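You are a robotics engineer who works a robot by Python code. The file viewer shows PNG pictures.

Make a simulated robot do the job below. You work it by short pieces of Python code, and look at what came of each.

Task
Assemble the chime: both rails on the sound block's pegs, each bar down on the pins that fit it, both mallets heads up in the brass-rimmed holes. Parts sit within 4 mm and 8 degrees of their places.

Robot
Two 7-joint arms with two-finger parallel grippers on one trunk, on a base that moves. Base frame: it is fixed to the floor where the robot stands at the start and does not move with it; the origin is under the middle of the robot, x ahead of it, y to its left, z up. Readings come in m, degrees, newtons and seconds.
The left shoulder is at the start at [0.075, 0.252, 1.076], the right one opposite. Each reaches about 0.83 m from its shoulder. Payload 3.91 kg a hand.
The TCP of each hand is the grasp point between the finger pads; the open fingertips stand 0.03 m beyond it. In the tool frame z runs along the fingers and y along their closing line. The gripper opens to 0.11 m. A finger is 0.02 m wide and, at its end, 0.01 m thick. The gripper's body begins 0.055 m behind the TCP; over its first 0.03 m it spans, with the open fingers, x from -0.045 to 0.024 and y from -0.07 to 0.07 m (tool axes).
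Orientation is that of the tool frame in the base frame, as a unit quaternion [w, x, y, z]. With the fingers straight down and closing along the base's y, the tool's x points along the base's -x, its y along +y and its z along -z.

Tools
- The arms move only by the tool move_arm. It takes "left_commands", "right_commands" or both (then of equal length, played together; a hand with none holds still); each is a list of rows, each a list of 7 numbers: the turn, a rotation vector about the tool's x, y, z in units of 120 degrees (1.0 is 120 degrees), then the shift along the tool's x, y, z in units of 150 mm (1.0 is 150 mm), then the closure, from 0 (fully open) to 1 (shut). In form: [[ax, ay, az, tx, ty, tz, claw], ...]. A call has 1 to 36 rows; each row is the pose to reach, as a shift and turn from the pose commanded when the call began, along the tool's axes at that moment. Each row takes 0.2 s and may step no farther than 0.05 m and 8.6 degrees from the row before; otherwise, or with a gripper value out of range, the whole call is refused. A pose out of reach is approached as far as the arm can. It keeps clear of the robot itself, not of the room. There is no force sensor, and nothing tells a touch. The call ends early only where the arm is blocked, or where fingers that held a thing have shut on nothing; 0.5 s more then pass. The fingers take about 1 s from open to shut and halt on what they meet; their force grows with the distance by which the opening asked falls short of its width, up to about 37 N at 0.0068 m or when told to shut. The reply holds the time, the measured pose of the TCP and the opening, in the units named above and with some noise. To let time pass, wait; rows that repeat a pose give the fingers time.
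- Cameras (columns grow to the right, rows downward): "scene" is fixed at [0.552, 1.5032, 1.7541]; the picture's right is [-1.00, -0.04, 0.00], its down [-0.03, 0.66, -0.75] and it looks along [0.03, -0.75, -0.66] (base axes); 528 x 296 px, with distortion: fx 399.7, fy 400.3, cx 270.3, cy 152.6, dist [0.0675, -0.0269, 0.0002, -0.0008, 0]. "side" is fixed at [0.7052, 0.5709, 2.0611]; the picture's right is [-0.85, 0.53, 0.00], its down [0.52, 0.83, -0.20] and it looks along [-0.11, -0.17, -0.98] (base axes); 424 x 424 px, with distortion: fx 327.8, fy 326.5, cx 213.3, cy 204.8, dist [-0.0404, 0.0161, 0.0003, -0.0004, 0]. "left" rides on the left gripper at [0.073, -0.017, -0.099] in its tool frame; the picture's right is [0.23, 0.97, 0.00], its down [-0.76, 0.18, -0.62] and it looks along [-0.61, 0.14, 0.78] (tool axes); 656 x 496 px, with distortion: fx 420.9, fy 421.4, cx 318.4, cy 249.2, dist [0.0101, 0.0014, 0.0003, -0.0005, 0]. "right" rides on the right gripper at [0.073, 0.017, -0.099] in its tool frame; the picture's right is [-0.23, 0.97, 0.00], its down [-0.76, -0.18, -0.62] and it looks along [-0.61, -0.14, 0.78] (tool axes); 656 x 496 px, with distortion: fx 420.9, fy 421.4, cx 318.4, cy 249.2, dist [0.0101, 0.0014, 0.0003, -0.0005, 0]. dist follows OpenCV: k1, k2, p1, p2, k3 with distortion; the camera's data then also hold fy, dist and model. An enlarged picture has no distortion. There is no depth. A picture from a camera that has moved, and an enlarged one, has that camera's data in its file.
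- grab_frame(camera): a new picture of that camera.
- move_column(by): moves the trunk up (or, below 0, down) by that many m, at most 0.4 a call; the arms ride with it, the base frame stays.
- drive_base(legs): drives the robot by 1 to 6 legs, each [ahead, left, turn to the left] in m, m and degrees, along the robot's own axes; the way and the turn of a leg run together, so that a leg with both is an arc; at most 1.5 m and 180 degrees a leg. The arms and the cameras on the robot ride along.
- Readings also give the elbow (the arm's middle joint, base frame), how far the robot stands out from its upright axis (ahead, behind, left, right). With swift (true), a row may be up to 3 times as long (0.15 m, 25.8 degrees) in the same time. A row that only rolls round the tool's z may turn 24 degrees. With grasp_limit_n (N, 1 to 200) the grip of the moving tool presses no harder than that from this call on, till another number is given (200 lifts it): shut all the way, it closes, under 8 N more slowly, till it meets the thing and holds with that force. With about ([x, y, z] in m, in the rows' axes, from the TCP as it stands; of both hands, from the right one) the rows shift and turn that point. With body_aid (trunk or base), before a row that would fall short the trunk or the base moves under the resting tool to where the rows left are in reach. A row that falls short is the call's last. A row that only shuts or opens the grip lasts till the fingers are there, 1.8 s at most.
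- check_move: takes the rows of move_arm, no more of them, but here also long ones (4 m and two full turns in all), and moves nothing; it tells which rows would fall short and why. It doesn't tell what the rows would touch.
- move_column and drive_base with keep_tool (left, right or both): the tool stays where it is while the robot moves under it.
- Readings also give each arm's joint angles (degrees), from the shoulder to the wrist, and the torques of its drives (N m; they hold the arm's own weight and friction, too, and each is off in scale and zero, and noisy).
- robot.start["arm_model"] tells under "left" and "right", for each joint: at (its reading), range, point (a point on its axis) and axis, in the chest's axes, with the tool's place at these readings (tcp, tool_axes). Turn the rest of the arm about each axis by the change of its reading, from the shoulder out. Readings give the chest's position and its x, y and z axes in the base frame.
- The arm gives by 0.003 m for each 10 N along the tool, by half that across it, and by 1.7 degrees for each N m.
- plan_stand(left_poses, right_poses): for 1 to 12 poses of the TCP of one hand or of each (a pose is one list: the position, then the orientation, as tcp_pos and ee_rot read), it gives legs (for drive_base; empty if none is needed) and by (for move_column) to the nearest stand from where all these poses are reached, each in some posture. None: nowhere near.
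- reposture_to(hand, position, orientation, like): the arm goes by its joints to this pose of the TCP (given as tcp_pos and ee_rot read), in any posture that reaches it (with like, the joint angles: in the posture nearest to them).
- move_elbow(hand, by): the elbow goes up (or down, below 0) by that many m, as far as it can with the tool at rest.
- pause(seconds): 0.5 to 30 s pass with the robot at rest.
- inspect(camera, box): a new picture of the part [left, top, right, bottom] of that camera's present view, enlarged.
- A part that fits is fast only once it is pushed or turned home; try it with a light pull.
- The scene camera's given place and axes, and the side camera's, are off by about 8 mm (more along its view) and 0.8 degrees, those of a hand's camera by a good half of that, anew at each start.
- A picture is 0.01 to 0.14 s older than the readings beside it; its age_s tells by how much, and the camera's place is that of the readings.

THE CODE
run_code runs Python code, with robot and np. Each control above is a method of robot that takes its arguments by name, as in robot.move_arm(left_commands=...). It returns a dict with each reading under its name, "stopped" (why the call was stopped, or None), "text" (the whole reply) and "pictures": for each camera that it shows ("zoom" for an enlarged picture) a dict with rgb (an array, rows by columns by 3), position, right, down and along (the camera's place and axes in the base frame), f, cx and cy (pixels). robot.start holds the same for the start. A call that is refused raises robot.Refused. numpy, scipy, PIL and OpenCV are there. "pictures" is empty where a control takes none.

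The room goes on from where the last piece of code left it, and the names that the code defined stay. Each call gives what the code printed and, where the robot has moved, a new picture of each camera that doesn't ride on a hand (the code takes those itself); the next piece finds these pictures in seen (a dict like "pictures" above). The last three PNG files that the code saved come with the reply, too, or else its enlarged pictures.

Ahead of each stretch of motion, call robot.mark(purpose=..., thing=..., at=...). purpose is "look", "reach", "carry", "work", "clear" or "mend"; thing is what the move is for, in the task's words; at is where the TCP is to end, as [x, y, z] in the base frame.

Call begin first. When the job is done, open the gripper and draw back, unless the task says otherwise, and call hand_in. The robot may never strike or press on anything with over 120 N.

Request:
begin()

```text
The code runs in /workdir/runs/start0.
time: 0.0
left_tcp_pos: [0.2729, 0.3955, 1.1433]
left_ee_rot: [0.0, 0.0, 1.0, 0.0]
left_finger_gap: 0.1099
left_joint angles: [62.2, 128.7, 0.7, 123.8, 138.0, -97.7, 26.4]
left_joint torques: [1.85, 10.03, 5.15, -4.81, -0.03, -0.06, 0.06]
left_elbow: [-0.0059, 0.5124, 1.2709]
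right_tcp_pos: [0.3635, 0.0284, 1.1483]
right_ee_rot: [0.0, 0.0, 1.0, 0.0]
right_finger_gap: 0.11
right_joint angles: [143.3, 4.8, -66.3, 94.0, -64.6, 112.0, -81.2]
right_joint torques: [14.86, 1.88, 8.86, -2.97, 0.01, -0.03, 0.0]
right_elbow: [0.3796, -0.2553, 1.2089]
trunk travel left (down, up): [-0.34, 0.175]
robot x, y, heading: [0.0019, 0.0006, -0.1]
stands out: [0.451, 0.309, 0.592, 0.321]
chest position: [0.0577, 0.0003, 1.0861]
chest axes: [[0.8536, 0.0, -0.521], [0.0, 1.0, 0.0], [0.521, 0.0, 0.8536]]
at 0 s; pictures: scene, side
```

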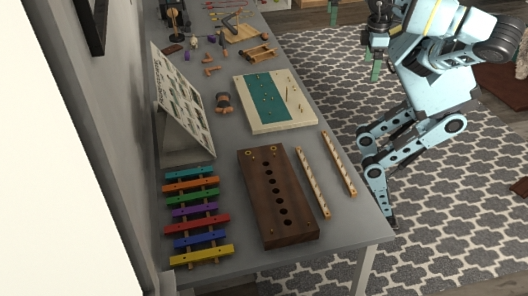

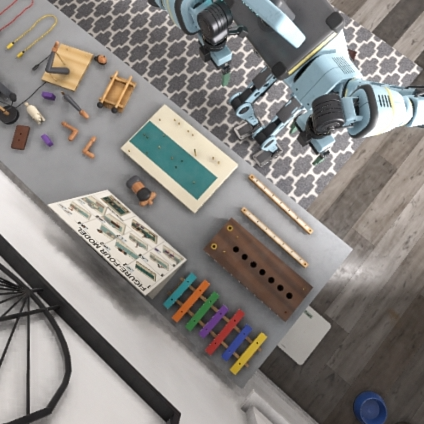

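```python
from PIL import Image
import numpy as np
print(robot.start.keys())
for k,v in robot.start['pictures'].items():
    print(k,{a:b for a,b in v.items() if a!='rgb'})
def zoom(cam,box,name):
    r=robot.inspect(camera=cam,box=box)
    p=r['pictures']['zoom']
    Image.fromarray(p['rgb']).save(name)
    return p
z1=zoom('side',[150,160,340,390],'z1.png')
print({a:b for a,b in z1.items() if a!='rgb'}, z1['rgb'].shape)
z2=zoom('scene',[150,120,380,280],'z2.png')
z3=zoom('side',[0,0,240,240],'z3.png')
```

```text
dict_keys(['stopped', 'text', 'time', 'left_tcp_pos', 'left_ee_rot', 'left_finger_gap', 'left_joint angles', 'left_joint torques', 'left_elbow', 'right_tcp_pos', 'right_ee_rot', 'right_finger_gap', 'right_joint angles', 'right_joint torques', 'right_elbow', 'trunk travel left (down, up)', 'robot x, y, heading', 'stands out', 'chest position', 'chest axes', 'pictures', 'arm_model'])
scene {'position': array([0.552 , 1.5032, 1.7541]), 'right': array([-0.9993, -0.0381,  0.    ]), 'down': array([-0.0251,  0.6578, -0.7528]), 'along': array([ 0.0287, -0.7522, -0.6583]), 'f': 399.7, 'cx': 270.3, 'cy': 152.6, 'fy': 400.3, 'dist': array([ 0.0675, -0.0269,  0.0002, -0.0008,  0.    ]), 'model': 'radial', 'age_s': 0.088}
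right {'position': array([0.2903, 0.0442, 1.2476]), 'right': array([2.260e-01, 9.741e-01, 2.000e-04]), 'down': array([ 0.761 , -0.1767,  0.6242]), 'along': array([ 0.6081, -0.1409, -0.7812]), 'f': 420.9, 'cx': 318.4, 'cy': 249.2, 'fy': 421.4, 'dist': array([ 0.0101,  0.0014,  0.0003, -0.0005,  0.    ]), 'model': 'radial', 'age_s': 0.017}
left {'position': array([0.1992, 0.3785, 1.2414]), 'right': array([-2.27e-01,  9.74e-01,  6.00e-04]), 'down': array([0.7621, 0.1771, 0.6228]), 'along': array([ 0.6064,  0.1418, -0.7824]), 'f': 420.9, 'cx': 318.4, 'cy': 249.2, 'fy': 421.4, 'dist': array([ 0.0101,  0.0014,  0.0003, -0.0005,  0.    ]), 'model': 'radial', 'age_s': 0.043}
side {'position': array([0.7052, 0.5709, 2.0611]), 'right': array([-0.8478,  0.5303,  0.    ]), 'down': array([ 0.5191,  0.8299, -0.2046]), 'along': array([-0.1085, -0.1735, -0.9788]), 'f': 327.8, 'cx': 213.3, 'cy': 204.8, 'fy': 326.5, 'dist': array([-0.0404,  0.0161,  0.0003, -0.0004,  0.    ]), 'model': 'radial', 'age_s': 0.068}
{'position': array([0.7052, 0.5709, 2.0611]), 'right': array([-0.8478,  0.5303,  0.    ]), 'down': array([ 0.5191,  0.8299, -0.2046]), 'along': array([-0.1085, -0.1735, -0.9788]), 'f': 593.5, 'cx': 153.3, 'cy': 81.9, 'age_s': 0.068} (424, 424, 3)
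at 0 s; pictures: z1.png, z2.png, z3.png
```

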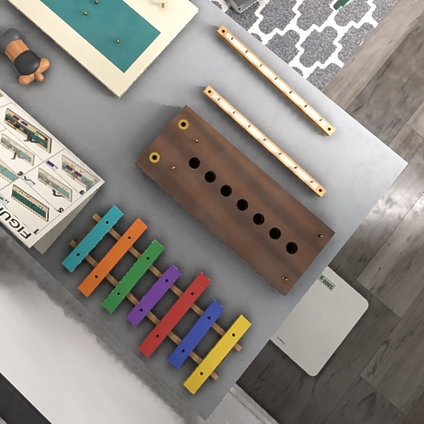

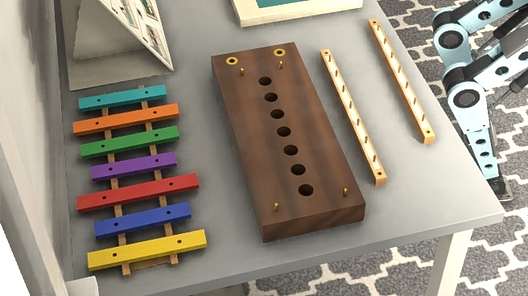

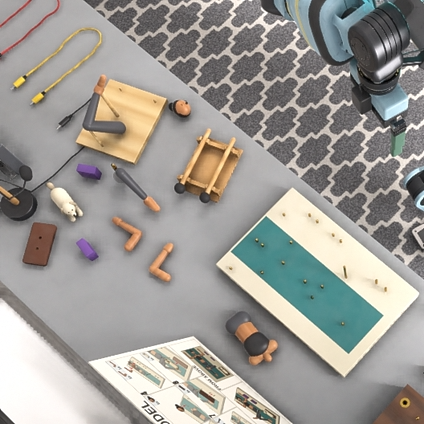

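```python
def zoom(cam,box,name,scale=2):
    r=robot.inspect(camera=cam,box=box)
    p=r['pictures']['zoom']
    im=Image.fromarray(p['rgb'])
    im.resize((im.width*scale,im.height*scale),Image.LANCZOS).save(name)
    return p
zm=zoom('side',[82,57,153,128],'z1.png')
zm2=zoom('scene',[215,30,303,80],'z2.png')
for k in ['left','right']:
    Image.fromarray(robot.start['pictures'][k]['rgb']).save(k+'.png')
a=np.hstack([robot.start['pictures'][k]['rgb'] for k in ['left','right']])
zoom('side',[82,57,153,128],'z1.png');zoom('scene',[215,30,303,80],'z2.png')
Image.fromarray(a).save('z3.png')
print(robot.start['arm_model'])
```

```text
{'left': {'at': [62.24, 128.68, 0.72, 123.8, 137.96, -97.71, 26.41], 'range': [[-66.0, 170.0], [-23.0, 147.0], [-147.0, 147.0], [2.0, 144.0], [-164.0, 164.0], [-115.0, 115.0], [-172.0, 172.0]], 'point': [[0.02, 0.182, 0.0], [0.02, 0.252, 0.0], [-0.0352, 0.3299, 0.0291], [-0.1503, 0.5116, 0.1235], [-0.0889, 0.4876, 0.2024], [0.0547, 0.3955, 0.323], [0.0833, 0.3955, 0.276]], 'axis': [[0.0, -1.0, 0.0], [0.4657, 0.0, 0.8849], [0.5531, -0.7807, -0.2911], [0.6966, 0.6249, -0.3524], [-0.6874, 0.4408, -0.5772], [-0.3799, -0.8956, -0.2315], [-0.5212, 0.0004, 0.8535]], 'slides': [False, False, False, False, False, False, False], 'tcp': [0.1537, 0.3954, 0.1608], 'tool_axes': [[-0.8535, 0.0, -0.5212], [0.0003, 1.0, -0.0004], [0.5212, -0.0004, -0.8535]]}, 'right': {'at': [143.27, 4.82, -66.34, 93.99, -64.63, 111.96, -81.21], 'range': [[-66.0, 170.0], [-23.0, 147.0], [-147.0, 147.0], [2.0, 144.0], [-164.0, 164.0], [-115.0, 115.0], [-172.0, 172.0]], 'point': [[0.02, -0.182, 0.0], [0.02, -0.252, 0.0], [0.0795, -0.2604, 0.0797], [0.21, -0.2526, 0.2748], [0.1962, -0.1631, 0.3235], [0.1301, 0.0283, 0.3747], [0.1588, 0.0284, 0.3278]], 'axis': [[0.0, -1.0, 0.0],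 [0.8015, 0.0, -0.598], [0.5959, -0.084, 0.7987], [-0.7543, -0.3999, 0.5207], [-0.3164, 0.9163, 0.2453], [-0.843, -0.153, -0.5157], [0.5217, 0.0006, -0.8531]], 'slides': [False, False, False, False, False, False, False], 'tcp': [0.2292, 0.0284, 0.2127], 'tool_axes': [[-0.8531, -0.0002, -0.5217], [-0.0005, 1.0, 0.0004], [0.5217, 0.0006, -0.8531]]}}
at 0 s; pictures: z1.png, z2.png, z3.png
```

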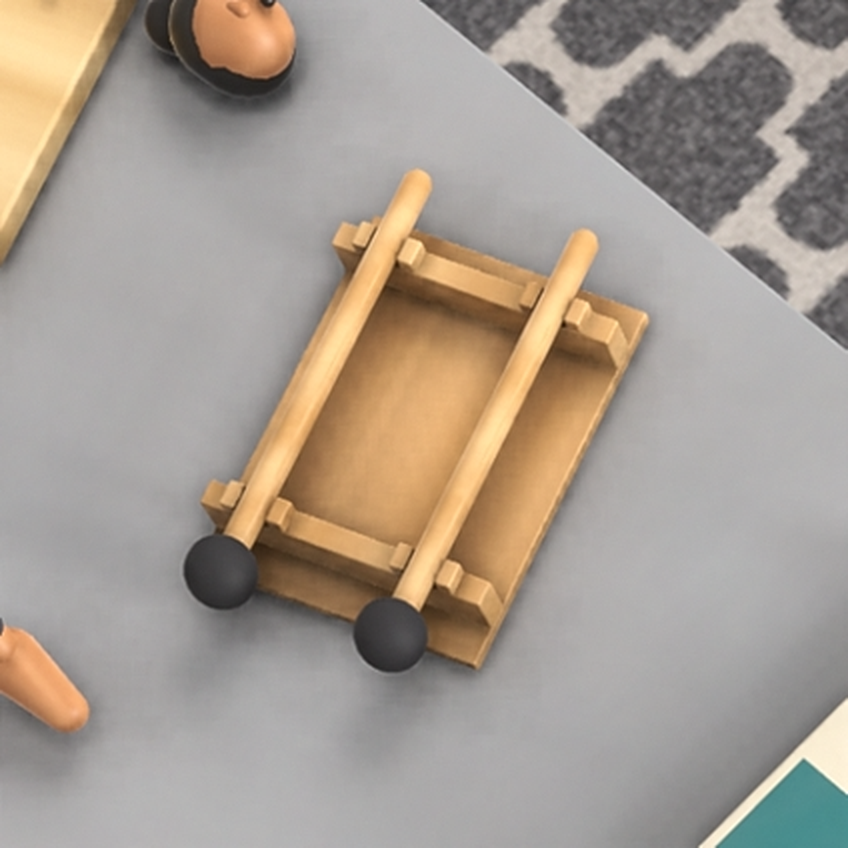

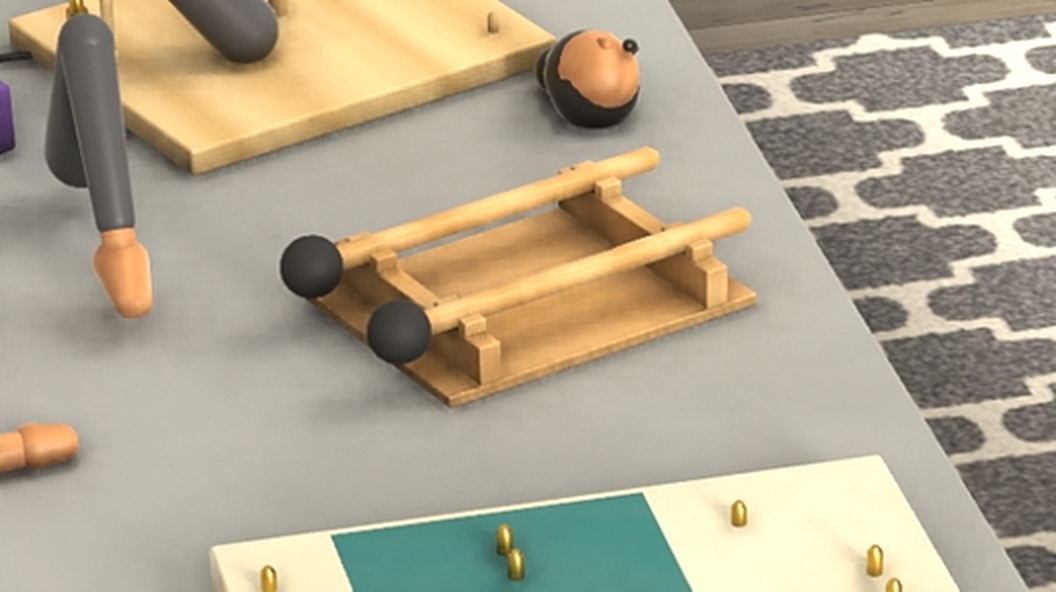

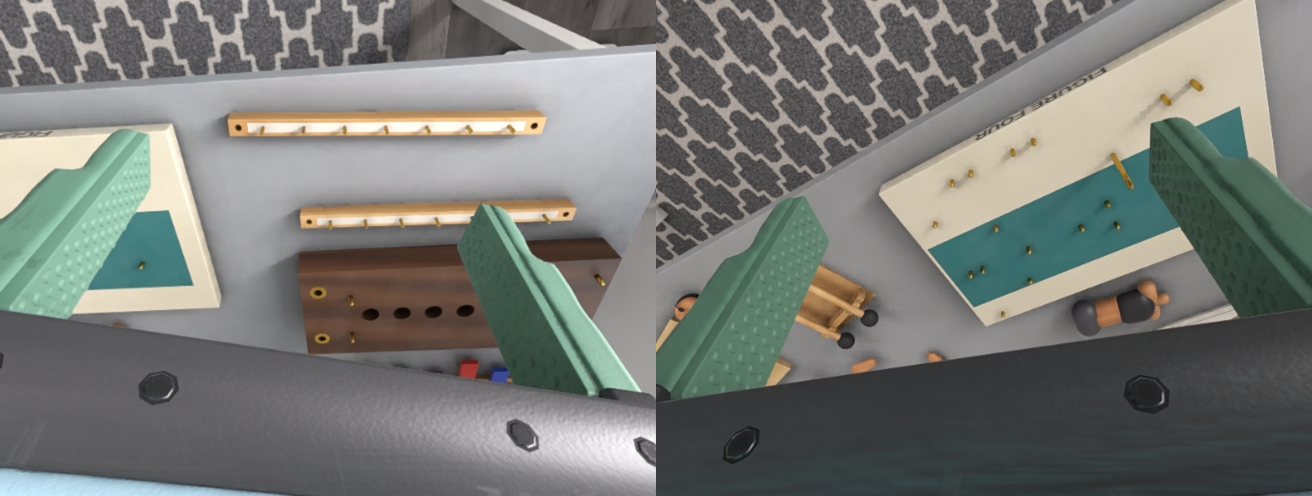

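```python
import cv2
from scipy.spatial.transform import Rotation as Rot
np.set_printoptions(precision=4,suppress=True,linewidth=160)
def ray(p,uv):
    u,v=uv
    fy=p.get('fy',p['f'])
    if 'dist' in p and p['dist'] is not None:
        K=np.array([[p['f'],0,p['cx']],[0,fy,p['cy']],[0,0,1]])
        x,y=cv2.undistortPoints(np.array([[[u,v]]],float),K,np.array(p['dist'],float))[0,0]
    else:
        x=(u-p['cx'])/p['f'];y=(v-p['cy'])/fy
    d=x*np.array(p['right'])+y*np.array(p['down'])+np.array(p['along'])
    return np.array(p['position'],float),d/np.linalg.norm(d)
def onz(p,uv,z):
    o,d=ray(p,uv);return o+d*(z-o[2])/d[2]
def proj(p,X):
    X=np.array(X,float)-p['position']
    x=X@p['right'];y=X@p['down'];z=X@p['along']
    x=x/z;y=y/z
    if 'dist' in p and p['dist'] is not None:
        k1,k2,p1,p2,k3=p['dist'];r2=x*x+y*y
        s=1+k1*r2+k2*r2**2+k3*r2**3
        x,y=x*s+2*p1*x*y+p2*(r2+2*x*x),y*s+p1*(r2+2*y*y)+2*p2*x*y
    return np.stack([p['f']*x+p['cx'],p.get('fy',p['f'])*y+p['cy']],-1)
def tri(obs):
    A=np.zeros((3,3));b=np.zeros(3);rs=[]
    for p,uv in obs:
        o,d=ray(p,uv);M=np.eye(3)-np.outer(d,d);A+=M;b+=M@o;rs.append((o,d))
    X=np.linalg.solve(A,b)
    return X,[float(np.linalg.norm(np.cross(X-o,d))) for o,d in rs]
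zb=zoom('side',[200,210,320,330],'z1.png')
zr=zoom('side',[230,170,330,270],'z2.png')
zk=zoom('side',[160,268,272,380],'z3.png')
```

```text
at 0 s; pictures: z1.png, z2.png, z3.png
```

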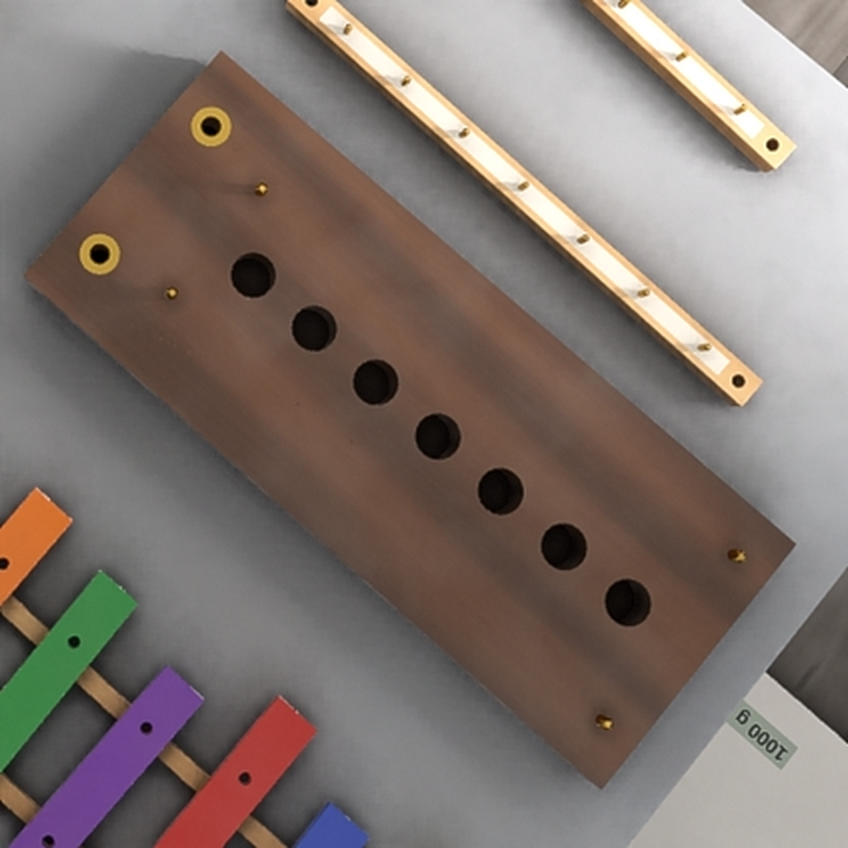

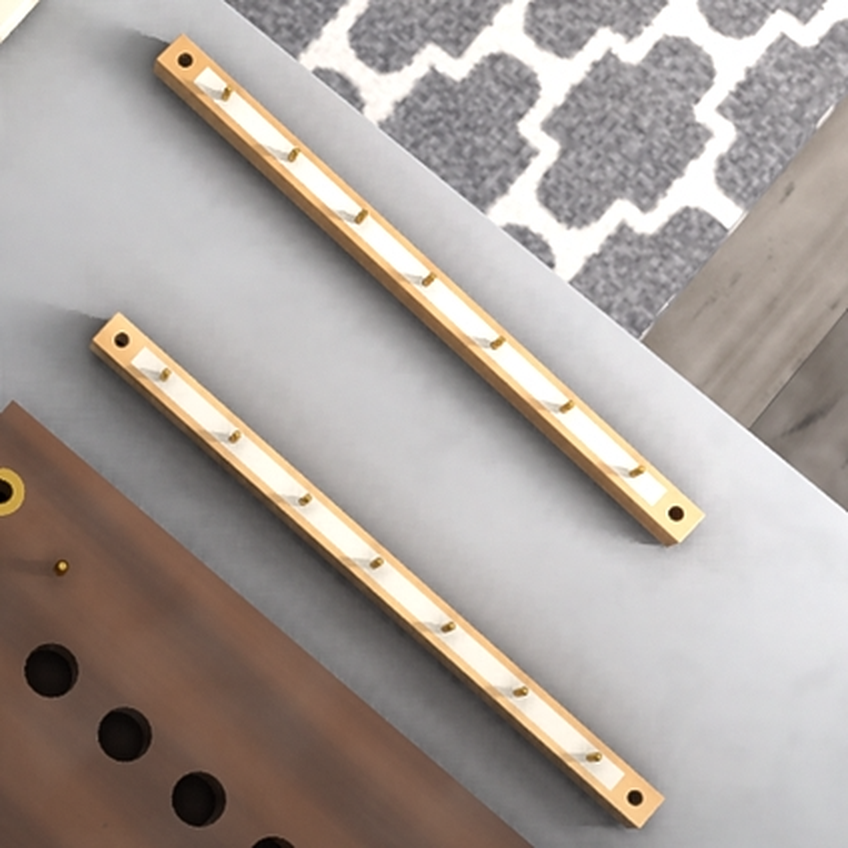

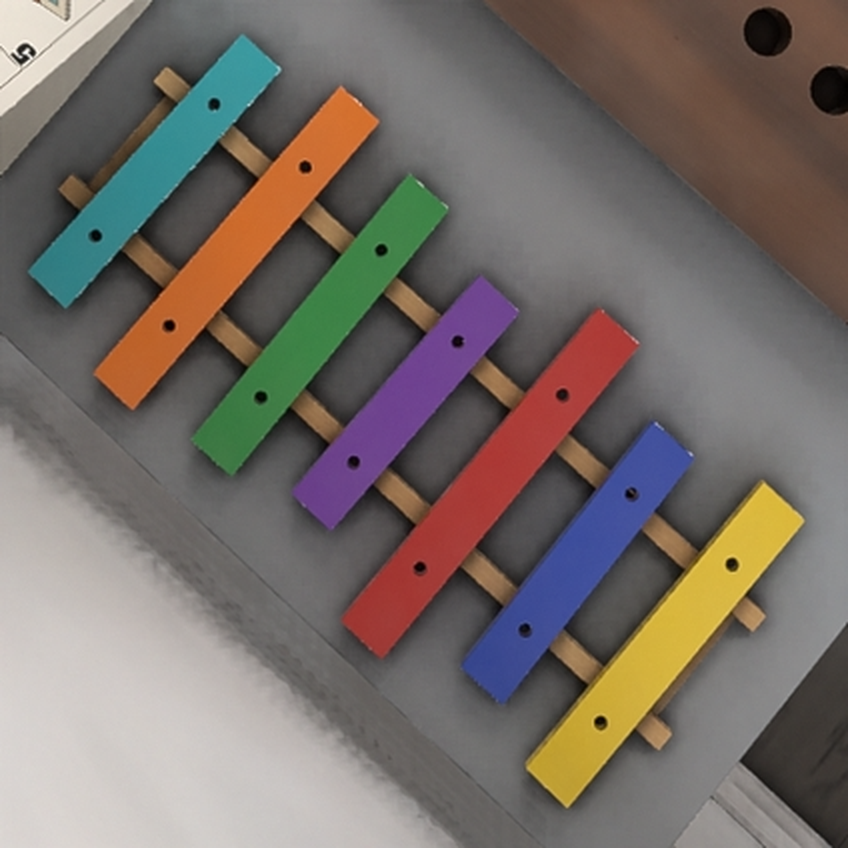

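```python
sb=zoom('scene',[225,138,335,200],'z1.png')
sb2=zoom('scene',[240,192,350,254],'z2.png')
sr=zoom('scene',[280,125,380,181],'z3.png')
for p in (sb,sb2,sr,zb,zr,zk): print(p['f'],p['cx'],p['cy'],p['rgb'].shape)
```

```text
1914.6 217.5 69.6 (296, 528, 3)
1922.3 145.4 -188.8 (296, 528, 3)
2117.3 -51.2 145.8 (296, 528, 3)
1142.9 47.4 -18.4 (424, 424, 3)
1374.9 -69.6 147.5 (424, 424, 3)
1215.3 201.5 -235.8 (424, 424, 3)
at 0 s; pictures: z1.png, z2.png, z3.png
```

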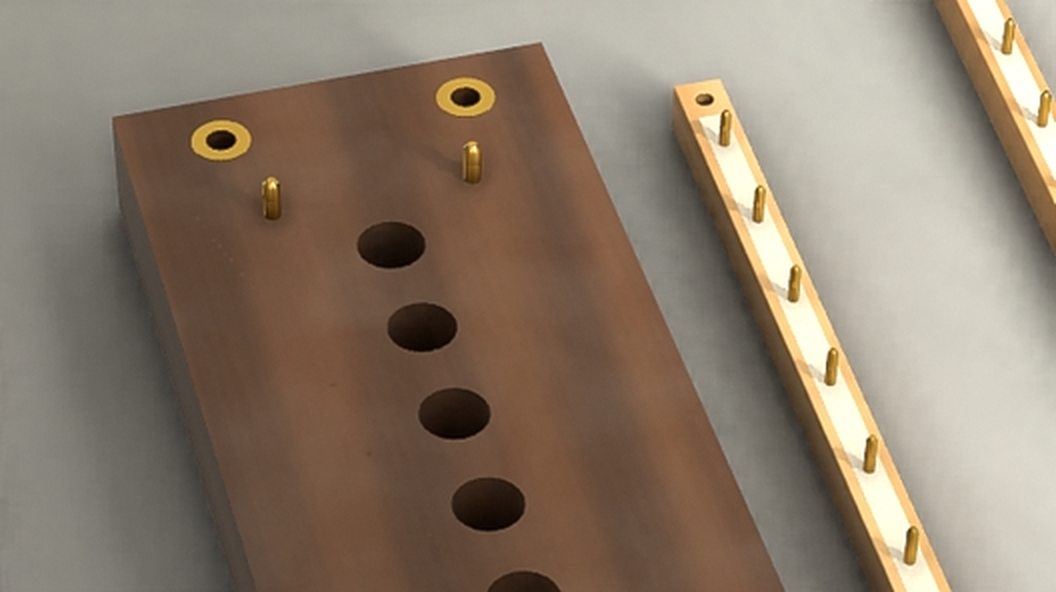

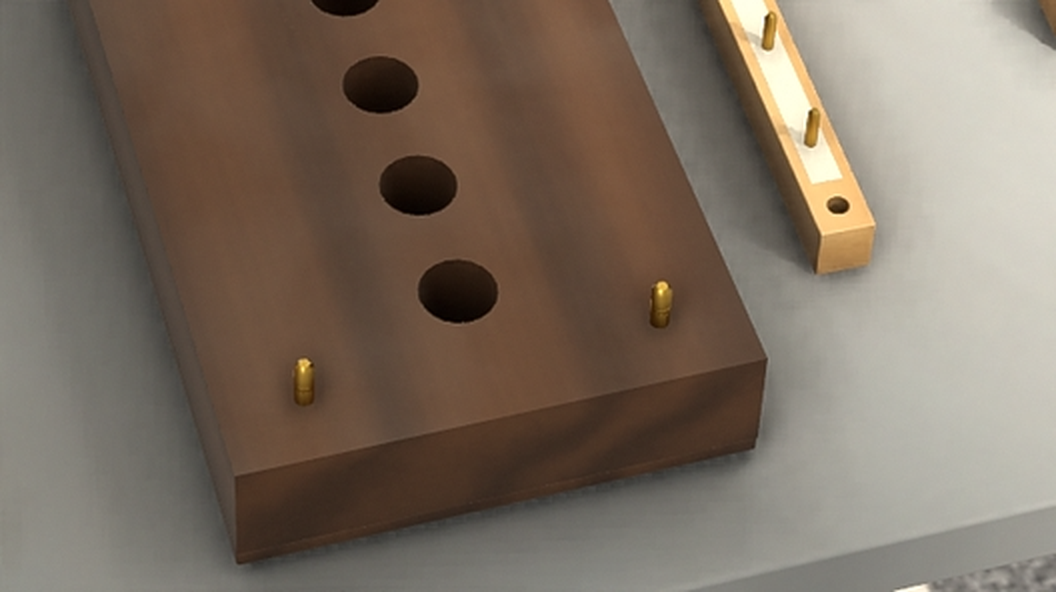

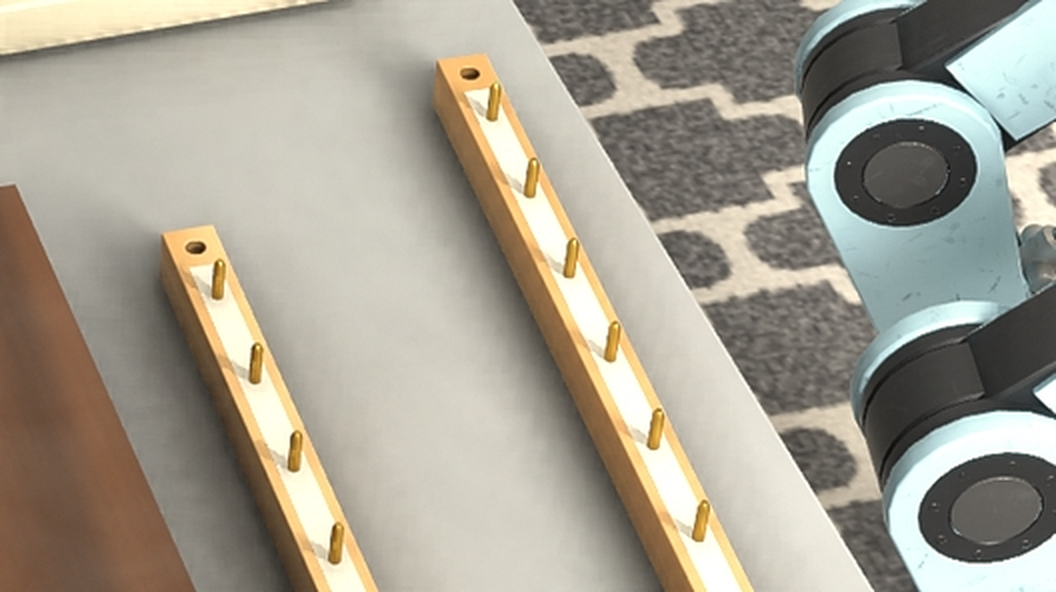

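```python
sk=zoom('scene',[145,160,245,216],'z1.png')
sk2=zoom('scene',[145,212,255,274],'z2.png')
sr2=zoom('scene',[290,170,390,226],'z3.png')
```

```text
at 0 s; pictures: z1.png, z2.png, z3.png
```

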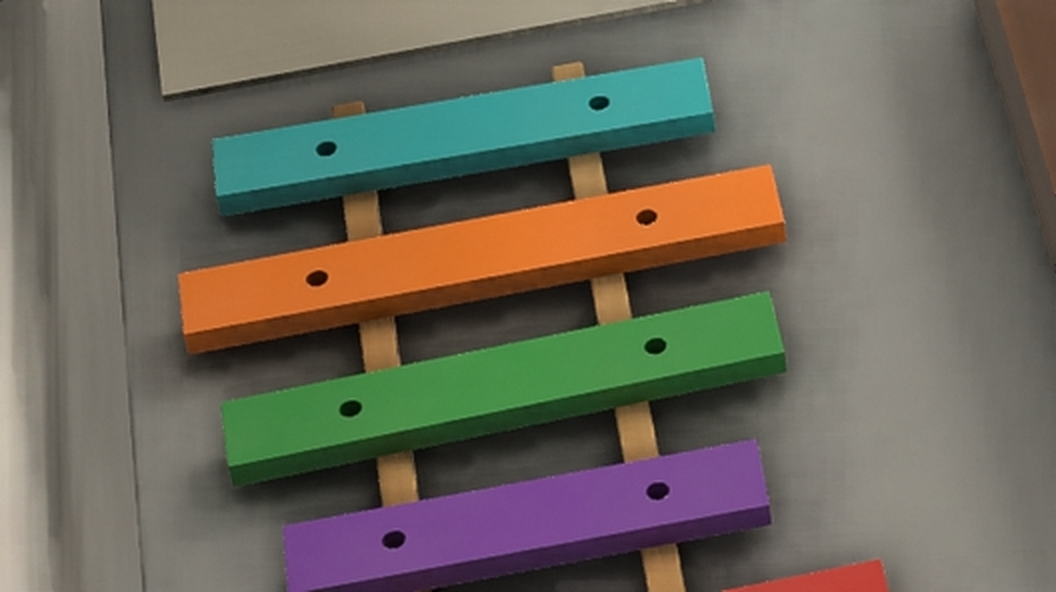

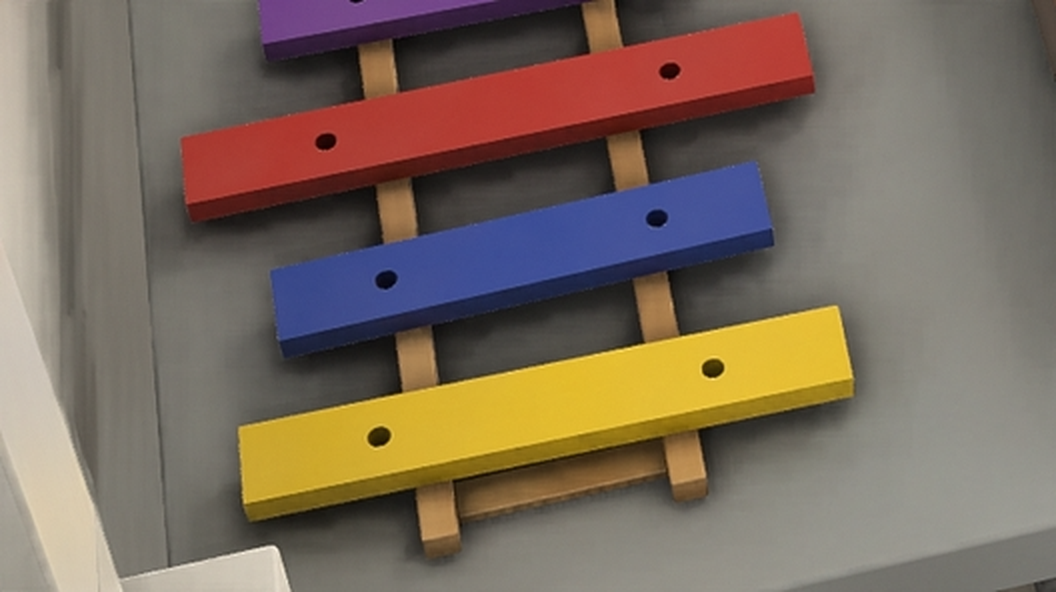

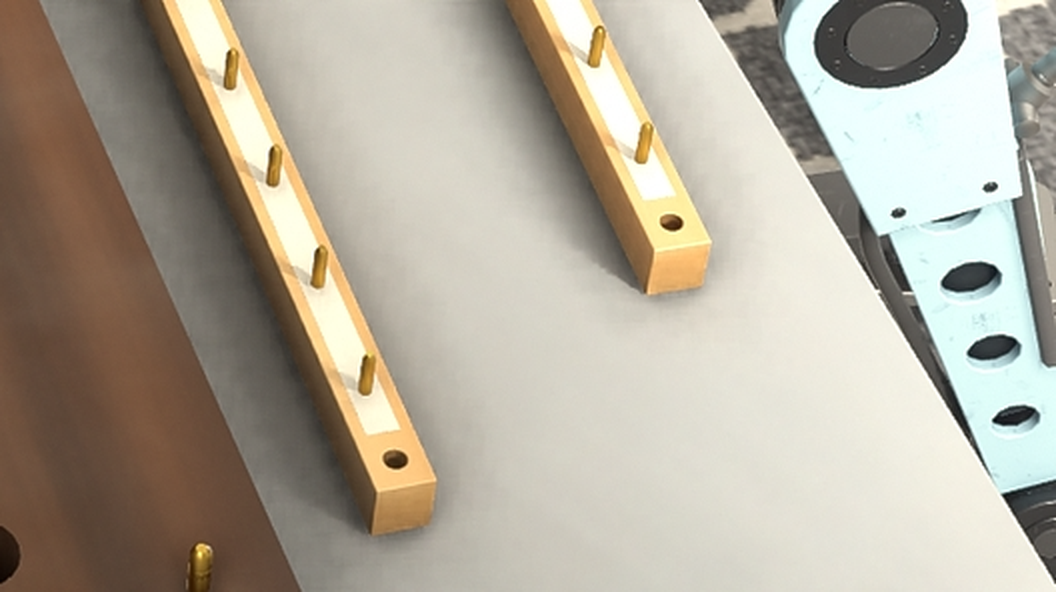

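```python
l1=zoom('left',[215,90,395,226],'z1.png')
l2=zoom('left',[440,90,620,226+0],'z2.png')
l3=zoom('left',[280,190,500,356],'z3.png')
for p in (l1,l2,l3): print({a:b for a,b in p.items() if a!='rgb'},p['rgb'].shape)
```

```text
{'position': array([0.1992, 0.3785, 1.2414]), 'right': array([-0.227 ,  0.974 ,  0.0006]), 'down': array([0.7621, 0.1771, 0.6228]), 'along': array([ 0.6064,  0.1418, -0.7824]), 'f': 1535.4, 'cx': 376.6, 'cy': 582.7, 'age_s': 0.043} (502, 656, 3)
{'position': array([0.1992, 0.3785, 1.2414]), 'right': array([-0.227 ,  0.974 ,  0.0006]), 'down': array([0.7621, 0.1771, 0.6228]), 'along': array([ 0.6064,  0.1418, -0.7824]), 'f': 1543.9, 'cx': -445.6, 'cy': 584.4, 'age_s': 0.043} (502, 656, 3)
{'position': array([0.1992, 0.3785, 1.2414]), 'right': array([-0.227 ,  0.974 ,  0.0006]), 'down': array([0.7621, 0.1771, 0.6228]), 'along': array([ 0.6064,  0.1418, -0.7824]), 'f': 1256.6, 'cx': 114.5, 'cy': 179.9, 'age_s': 0.043} (502, 656, 3)
at 0 s; pictures: z1.png, z2.png, z3.png
```

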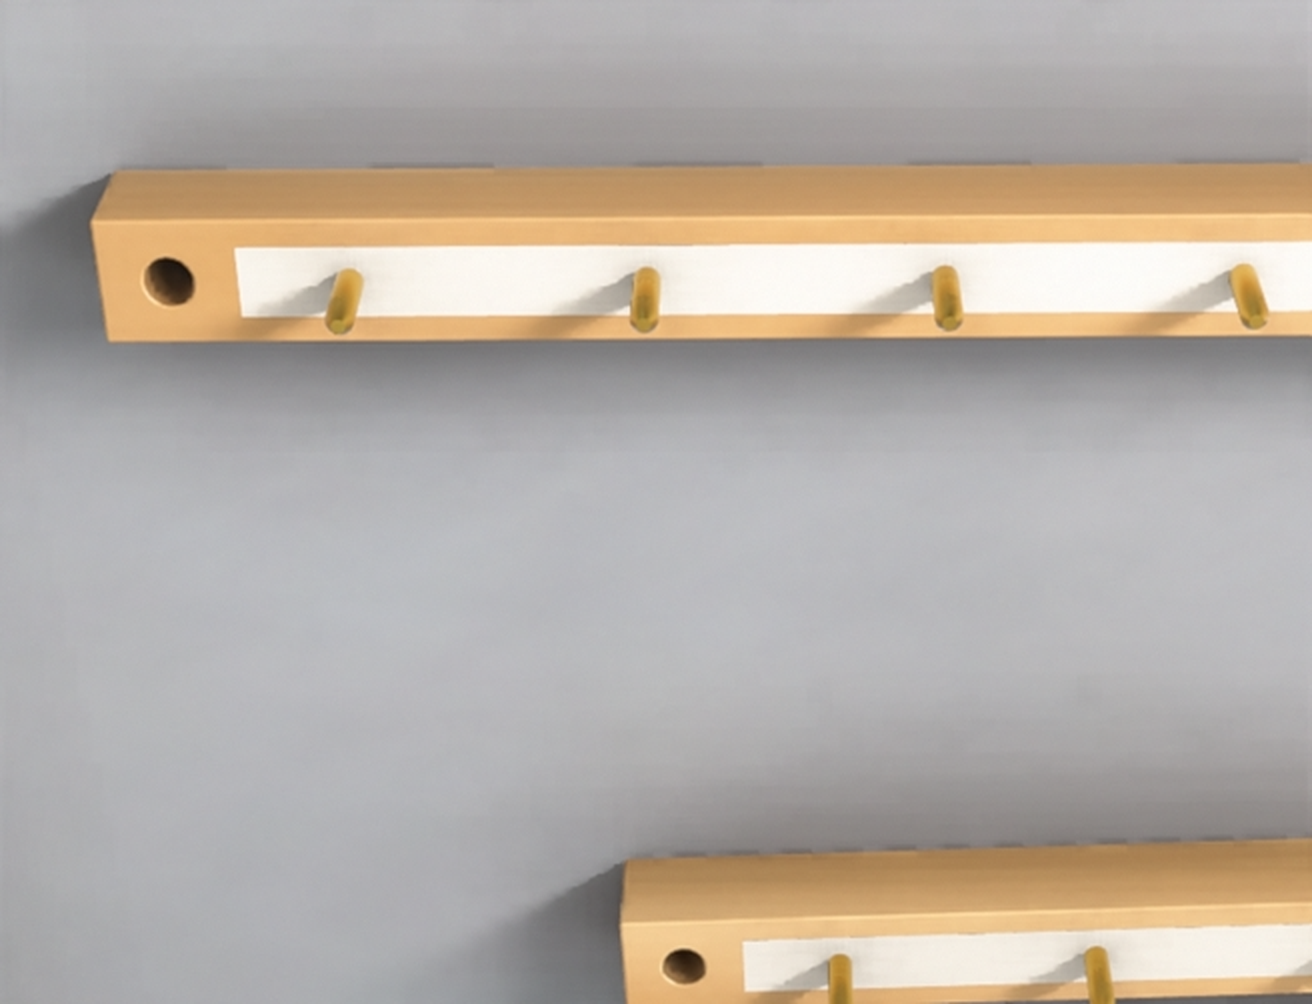

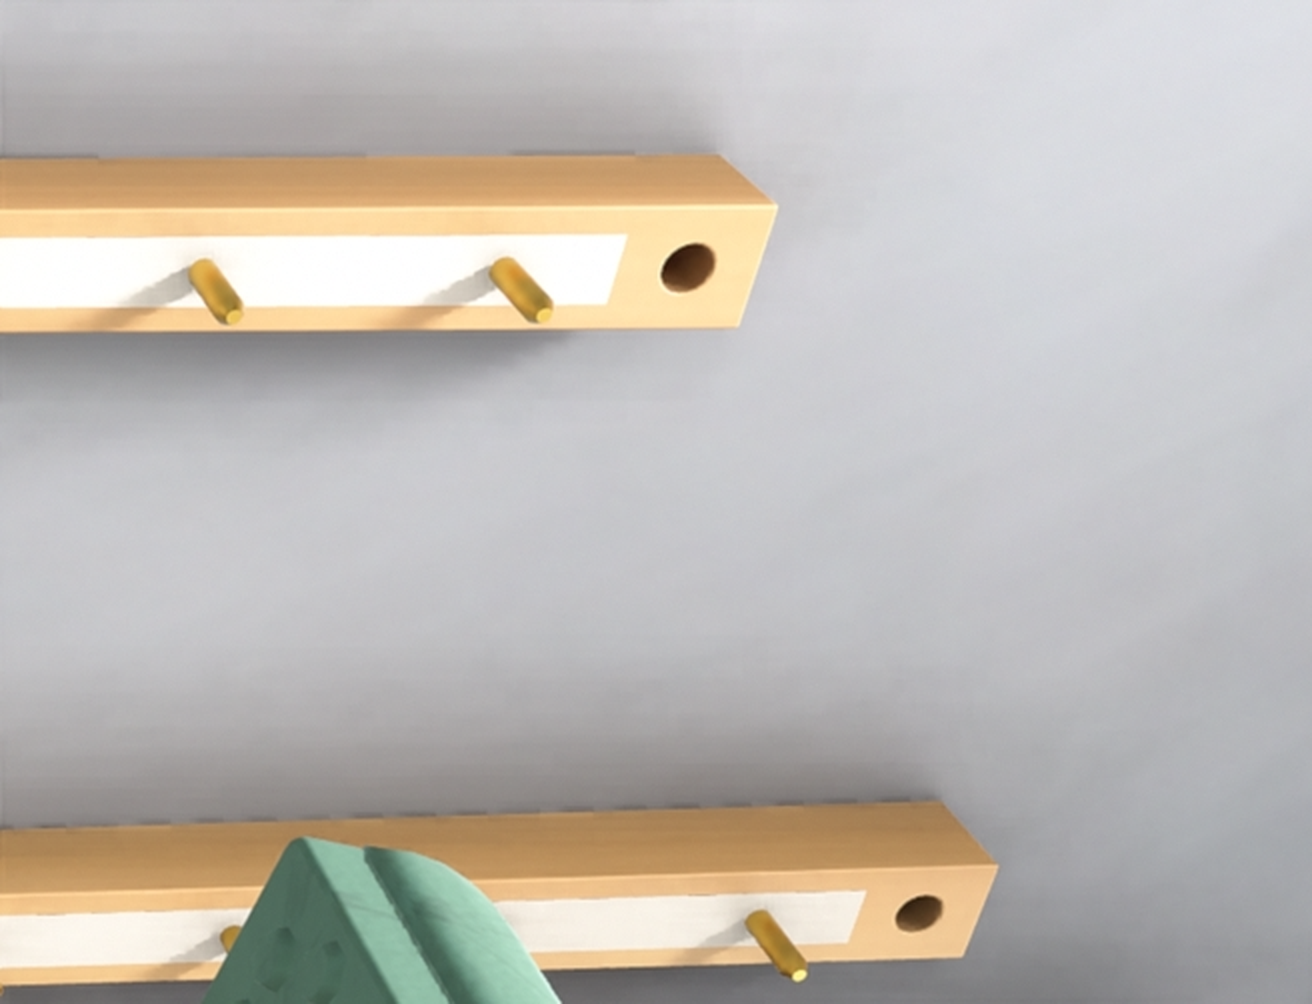

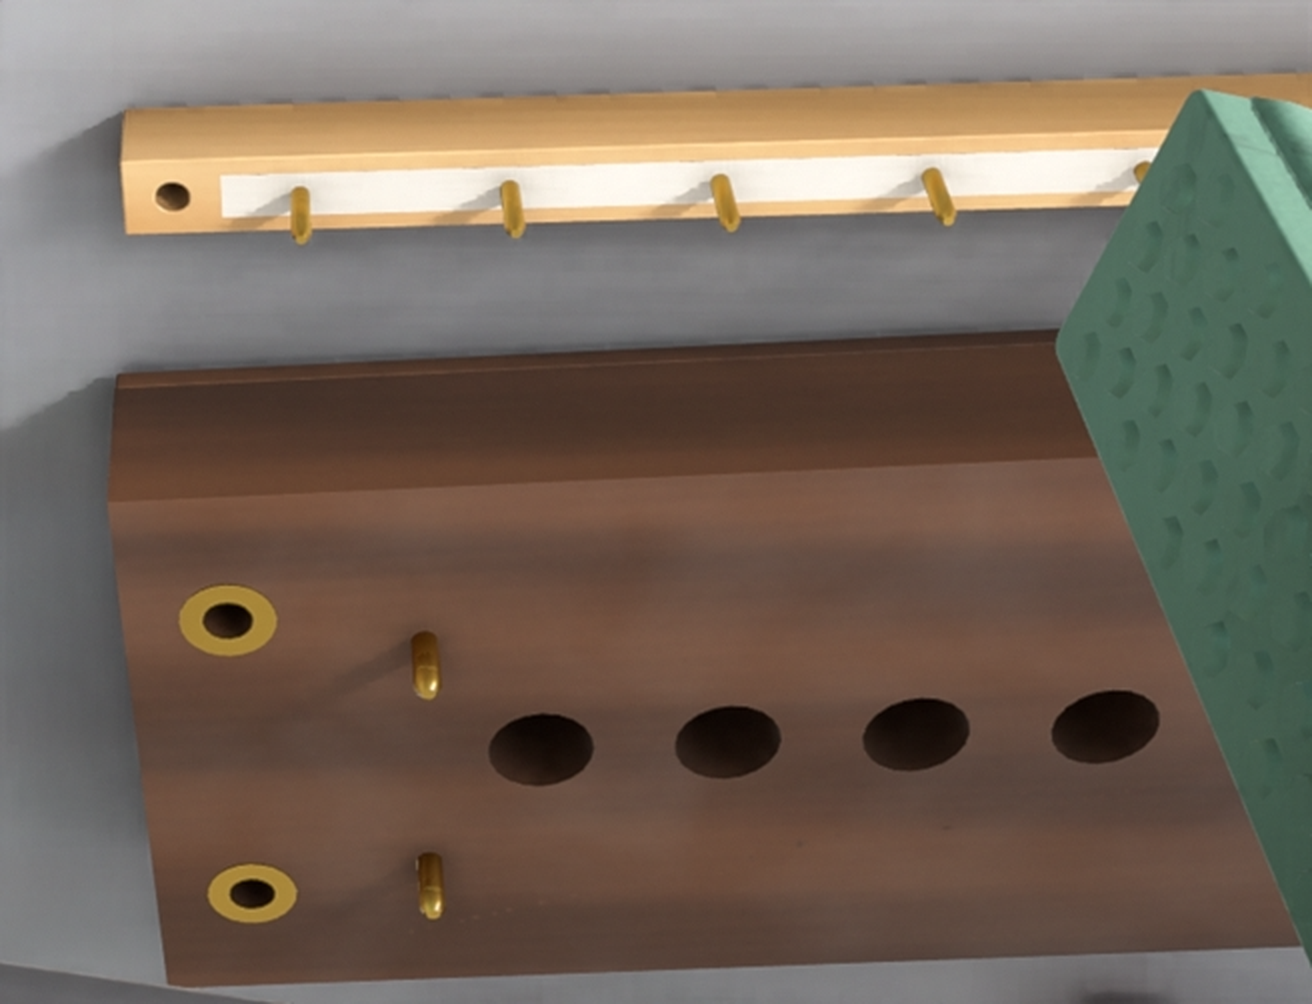

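```python
from scipy import ndimage as ndi
from scipy.optimize import least_squares
def hole(p,uv,r,dbg=False):
    """centre of a dark hole near uv (pixel index coords), radius ~r px: radial edges + robust ellipse fit"""
    g=p['rgb'].astype(float).max(2)
    c=np.array(uv,float)
    gs=ndi.gaussian_filter(g,0.6)
    for it in range(3):
        th=np.linspace(0,2*np.pi,48,endpoint=False);rr=np.arange(0.35*r,1.6*r+1,0.1)
        X=c[0]+np.outer(np.cos(th),rr);Y=c[1]+np.outer(np.sin(th),rr)
        v=ndi.map_coordinates(gs,[Y,X],order=3,mode='nearest')
        d=np.gradient(v,axis=1);i=d.argmax(1)
        P=np.stack([X[np.arange(48),i],Y[np.arange(48),i]],1)
        keep=np.ones(48,bool)
        for k in range(3):
            (cx,cy),(a,b),an=cv2.fitEllipse(P[keep].astype(np.float32))
            t=np.radians(an);Q=(P-[cx,cy])@np.array([[np.cos(t),-np.sin(t)],[np.sin(t),np.cos(t)]])
            e=(np.hypot(Q[:,0]/(a/2),Q[:,1]/(b/2))-1)*(a+b)/4
            keep=np.abs(e)<max(0.3,2.5*np.median(np.abs(e)))
        c=np.array([cx,cy])
    return c,(a,b,float(np.std(e[keep])))
def h2(p,uv,r):
    c,i=hole(p,(np.array(uv)-0.5)/2,r/2);return c,i
OBS=[] # (cam,poseid,pic,name,uv,sigma)
def add(cam,pid,p,name,uv,r=None,sig=None):
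    if r:
        c,i=h2(p,uv,r);print(cam,name,c*2+.5,np.round(i,2));s=0.3
    else: c=(np.array(uv,float)-.5)/2;s=0.8
    OBS.append((cam,pid,p,name,c,sig or s))
for n,uv,r in [('mh0',(211,126),10),('mh1',(99,254),10),('s0',(253,275),22),('s1',(314,328),22),('s2',(375,382),22),('s3',(438,436),22),('s4',(500,491),22),('s5',(564,546),22),('s6',(628,602),22)]: add('side',None,zb,n,uv,r)
for n,uv in [('c00',(221,51)),('c01',(795,544)),('c10',(25,275)),('c11',(602,788))]: add('side',None,zb,n,uv)
for n,uv,r in [('A0',(185,60),8),('A1',(676,513),8),('B0',(121,340),8),('B1',(635,797),8)]: add('side',None,zr,n,uv,r)
bars={'teal':[(214,104),(95,235)],'orange':[(305,167),(169,325)],'green':[(381,250),(261,397)],'purple':[(458,341),(353,462)],'red':[(562,394),(420,568)],'blue':[(631,493),(525,630)],'yellow':[(732,564),(600,722)]}
for k,v in bars.items():
    for j in (0,1): add('side',None,zk,k+str(j),v[j],7)
for n,uv,r in [('mh0',(465,97),13),('mh1',(221,140),13),('s0',(391,245),29),('s1',(422,327),29),('s2',(454,413),30),('s3',(488,504),31)]: add('scene',None,sb,n,uv,r)
for n,uv,r in [('s4',(380,85),32),('s5',(418,185),34),('s6',(458,291),35)]: add('scene',None,sb2,n,uv,r)
add('scene',None,sb,'c00',(541,42));add('scene',None,sb,'c10',(112,117));add('scene',None,sb2,'c01',(767,358));add('scene',None,sb2,'c11',(236,476))
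add('scene',None,sr,'A0',(470,74),9);add('scene',None,sr,'B0',(196,247),9);add('scene',None,sr2,'A1',(671,222),11);add('scene',None,sr2,'B1',(396,459),11)
for k,v in {'teal':[(599,102),(326,148)],'orange':[(647,216),(317,278)],'green':[(655,345),(350,408)],'purple':[(658,490),(393,539)]}.items():
    for j in (0,1): add('scene',None,sk,k+str(j),v[j],10)
for k,v in {'red':[(670,70),(325,141)],'blue':[(656,217),(386,279)],'yellow':[(713,368),(379,436)]}.items():
    for j in (0,1): add('scene',None,sk2,k+str(j),v[j],10)
add('left',0,l1,'A0',(168,282),25);add('left',0,l1,'B0',(684,966),20);add('left',0,l2,'A1',(688,267),26);add('left',0,l2,'B1',(919,913),21)
for n,uv,r in [('mh0',(228,620),21),('mh1',(252,893),19),('s0',(541,749),44),('s1',(728,742),44),('s2',(916,734),44),('s3',(1105,726),44),('B0',(172,196),16)]: add('left',0,l3,n,uv,r)
add('left',0,l3,'c00',(108,502));add('left',0,l3,'c10',(168,985))
names=sorted({o[3] for o in OBS})
P0={}
for n in names:
    P0[n],e=tri([(o[2],o[4]) for o in OBS if o[3]==n]);print(n,P0[n],np.round(e,4))
```

```text
side mh0 [210.5715 125.8884] [9.56 9.85 0.06]
side mh1 [ 99.3269 253.3784] [9.77 9.91 0.06]
side s0 [252.8842 274.7766] [22.15 22.31  0.11]
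side s1 [313.8133 327.9377] [22.31 22.55  0.08]
side s2 [375.4017 381.8617] [22.32 22.76  0.1 ]
side s3 [437.5857 436.1624] [22.37 23.13  0.07]
side s4 [500.308  490.9889] [22.5  23.42  0.08]
side s5 [563.5887 546.4216] [22.42 23.64  0.08]
side s6 [627.5944 602.3155] [22.47 23.91  0.08]
side A0 [184.8036  59.8749] [6.89 7.17 0.05]
side A1 [675.666  513.1415] [7.15 7.65 0.07]
side B0 [121.3283 339.6029] [7.08 7.26 0.08]
side B1 [634.6293 797.45  ] [7.34 7.84 0.05]
side teal0 [213.7029 103.8568] [5.63 6.09 0.1 ]
side teal1 [ 94.9448 235.4156] [5.74 6.37 0.12]
side orange0 [304.9745 166.6391] [5.75 6.13 0.08]
side orange1 [168.7178 325.4241] [5.62 5.94 0.09]
side green0 [380.8989 249.6619] [5.64 5.97 0.08]
side green1 [260.2416 397.0373] [5.89 6.34 0.07]
side purple0 [457.3016 341.1907] [5.65 5.95 0.07]
side purple1 [353.2093 462.0148] [5.79 6.63 0.08]
side red0 [561.9636 394.2757] [5.84 6.08 0.09]
side red1 [419.5869 566.6166] [4.83 5.69 0.09]
side blue0 [631.7046 493.9468] [6.17 7.01 0.09]
side blue1 [524.6716 630.2595] [5.98 7.04 0.12]
side yellow0 [731.7034 564.3757] [6.15 6.94 0.06]
side yellow1 [600.2874 722.6976] [6.42 7.06 0.04]
scene mh0 [465.0166  96.5966] [ 9.69 14.68  0.09]
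scene mh1 [220.5701 139.7182] [ 9.93 14.89  0.08]
scene s0 [390.7354 244.6758] [23.3  34.12  0.09]
scene s1 [421.6859 326.9845] [24.42 34.95  0.1 ]
scene s2 [453.9866 413.3054] [25.69 35.91  0.1 ]
scene s3 [487.9438 503.8391] [26.88 36.85  0.09]
scene s4 [380.0682  84.4091] [28.46 37.82  0.11]
scene s5 [417.8586 184.9928] [29.89 38.88  0.1 ]
scene s6 [457.5249 290.8465] [31.57 39.95  0.11]
scene A0 [469.3264  73.3374] [6.   9.8  0.09]
scene B0 [195.3001 247.2422] [ 6.43 10.3   0.12]
scene A1 [670.8702 221.9804] [ 8.3  11.63  0.07]
scene B1 [394.8947 459.018 ] [ 9.44 12.51  0.08]
scene teal0 [598.5963 102.568 ] [ 6.81 10.02  0.08]
scene teal1 [325.8535 148.4299] [ 7.03 10.17  0.07]
scene orange0 [646.1293 216.8003] [ 7.41 10.17  0.11]
scene orange1 [316.7503 277.9974] [ 7.47 10.85  0.12]
scene green0 [655.0759 345.6765] [ 7.87 10.79  0.07]
scene green1 [350.1493 408.1472] [ 7.83 11.21  0.06]
scene purple0 [657.3271 490.5382] [ 8.51 11.25  0.1 ]
scene purple1 [393.4506 539.2708] [ 8.36 11.72  0.11]
scene red0 [669.338   70.5261] [ 7.93 10.31  0.08]
scene red1 [325.4287 141.2416] [ 8.05 10.56  0.08]
scene blue0 [656.4717 217.8175] [ 8.44 10.78  0.08]
scene blue1 [385.7461 279.2517] [ 8.78 11.07  0.1 ]
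scene yellow0 [712.5148 367.8785] [ 9.36 11.21  0.07]
scene yellow1 [378.6907 436.3033] [ 9.42 11.85  0.09]
left A0 [168.8234 281.4672] [22.59 26.11  0.1 ]
left B0 [683.9653 966.2981] [17.3  21.24  0.11]
left A1 [687.621  267.5435] [21.25 29.15  0.09]
left B1 [918.6575 913.2888] [16.18 24.96  0.1 ]
left mh0 [227.2691 620.5288] [17.78 24.84  0.07]
left mh1 [251.7141 893.5264] [14.52 22.39  0.07]
left s0 [540.5033 749.546 ] [35.77 52.47  0.09]
left s1 [727.4579 741.9357] [35.71 53.    0.08]
left s2 [915.7535 734.2119] [35.43 53.79  0.08]
left s3 [1105.1936  726.5181] [35.16 54.78  0.1 ]
left B0 [172.3322 196.4101] [14.05 17.29  0.08]
A0 [0.3873 0.3372 0.8369] [0.0043 0.0105 0.0067]
A1 [0.3168 0.6282 0.835 ] [0.0051 0.0082 0.0046]
B0 [0.4834 0.4315 0.8322] [0.0042 0.0118 0.0041 0.0042]
B1 [0.4048 0.7218 0.8336] [0.0048 0.0082 0.0044]
blue0 [0.7319 0.8098 0.8369] [0.0061 0.0061]
blue1 [0.8076 0.8341 0.836 ] [0.0059 0.0059]
c00 [0.5452 0.4317 0.859 ] [0.0052 0.0104 0.0061]
c01 [0.4364 0.8027 0.8654] [0.0051 0.0051]
c10 [0.6973 0.4778 0.8578] [0.0062 0.0103 0.0052]
c11 [0.5867 0.8485 0.8636] [0.0058 0.0058]
green0 [0.7745 0.6519 0.8377] [0.0067 0.0067]
green1 [0.8594 0.6791 0.8366] [0.0066 0.0066]
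mh0 [0.5719 0.4631 0.8592] [0.0054 0.0102 0.0057]
mh1 [0.6579 0.4892 0.8587] [0.0057 0.0099 0.0052]
orange0 [0.7854 0.5992 0.8381] [0.0068 0.0068]
orange1 [0.88   0.6278 0.8369] [0.0069 0.0069]
purple0 [0.7655 0.7073 0.8372] [0.0064 0.0064]
purple1 [0.837  0.7277 0.8365] [0.0065 0.0065]
red0 [0.7358 0.7544 0.8368] [0.0063 0.0063]
red1 [0.8352 0.7844 0.8354] [0.0065 0.0065]
s0 [0.5953 0.5408 0.8585] [0.0053 0.0097 0.0052]
s1 [0.5832 0.5807 0.8585] [0.0052 0.0094 0.005 ]
s2 [0.5711 0.6207 0.8585] [0.0051 0.0092 0.0049]
s3 [0.559  0.6606 0.8585] [0.005  0.009  0.0048]
s4 [0.5493 0.702  0.8659] [0.0059 0.0059]
s5 [0.5372 0.7417 0.8655] [0.0058 0.0058]
s6 [0.5252 0.7814 0.8652] [0.0057 0.0057]
teal0 [0.8079 0.5502 0.8385] [0.007 0.007]
teal1 [0.889  0.5729 0.8373] [0.007 0.007]
yellow0 [0.7088 0.8612 0.8365] [0.0058 0.0058]
yellow1 [0.7992 0.8869 0.8356] [0.0058 0.0058]
at 0 s; pictures: none, as the robot has not moved
```

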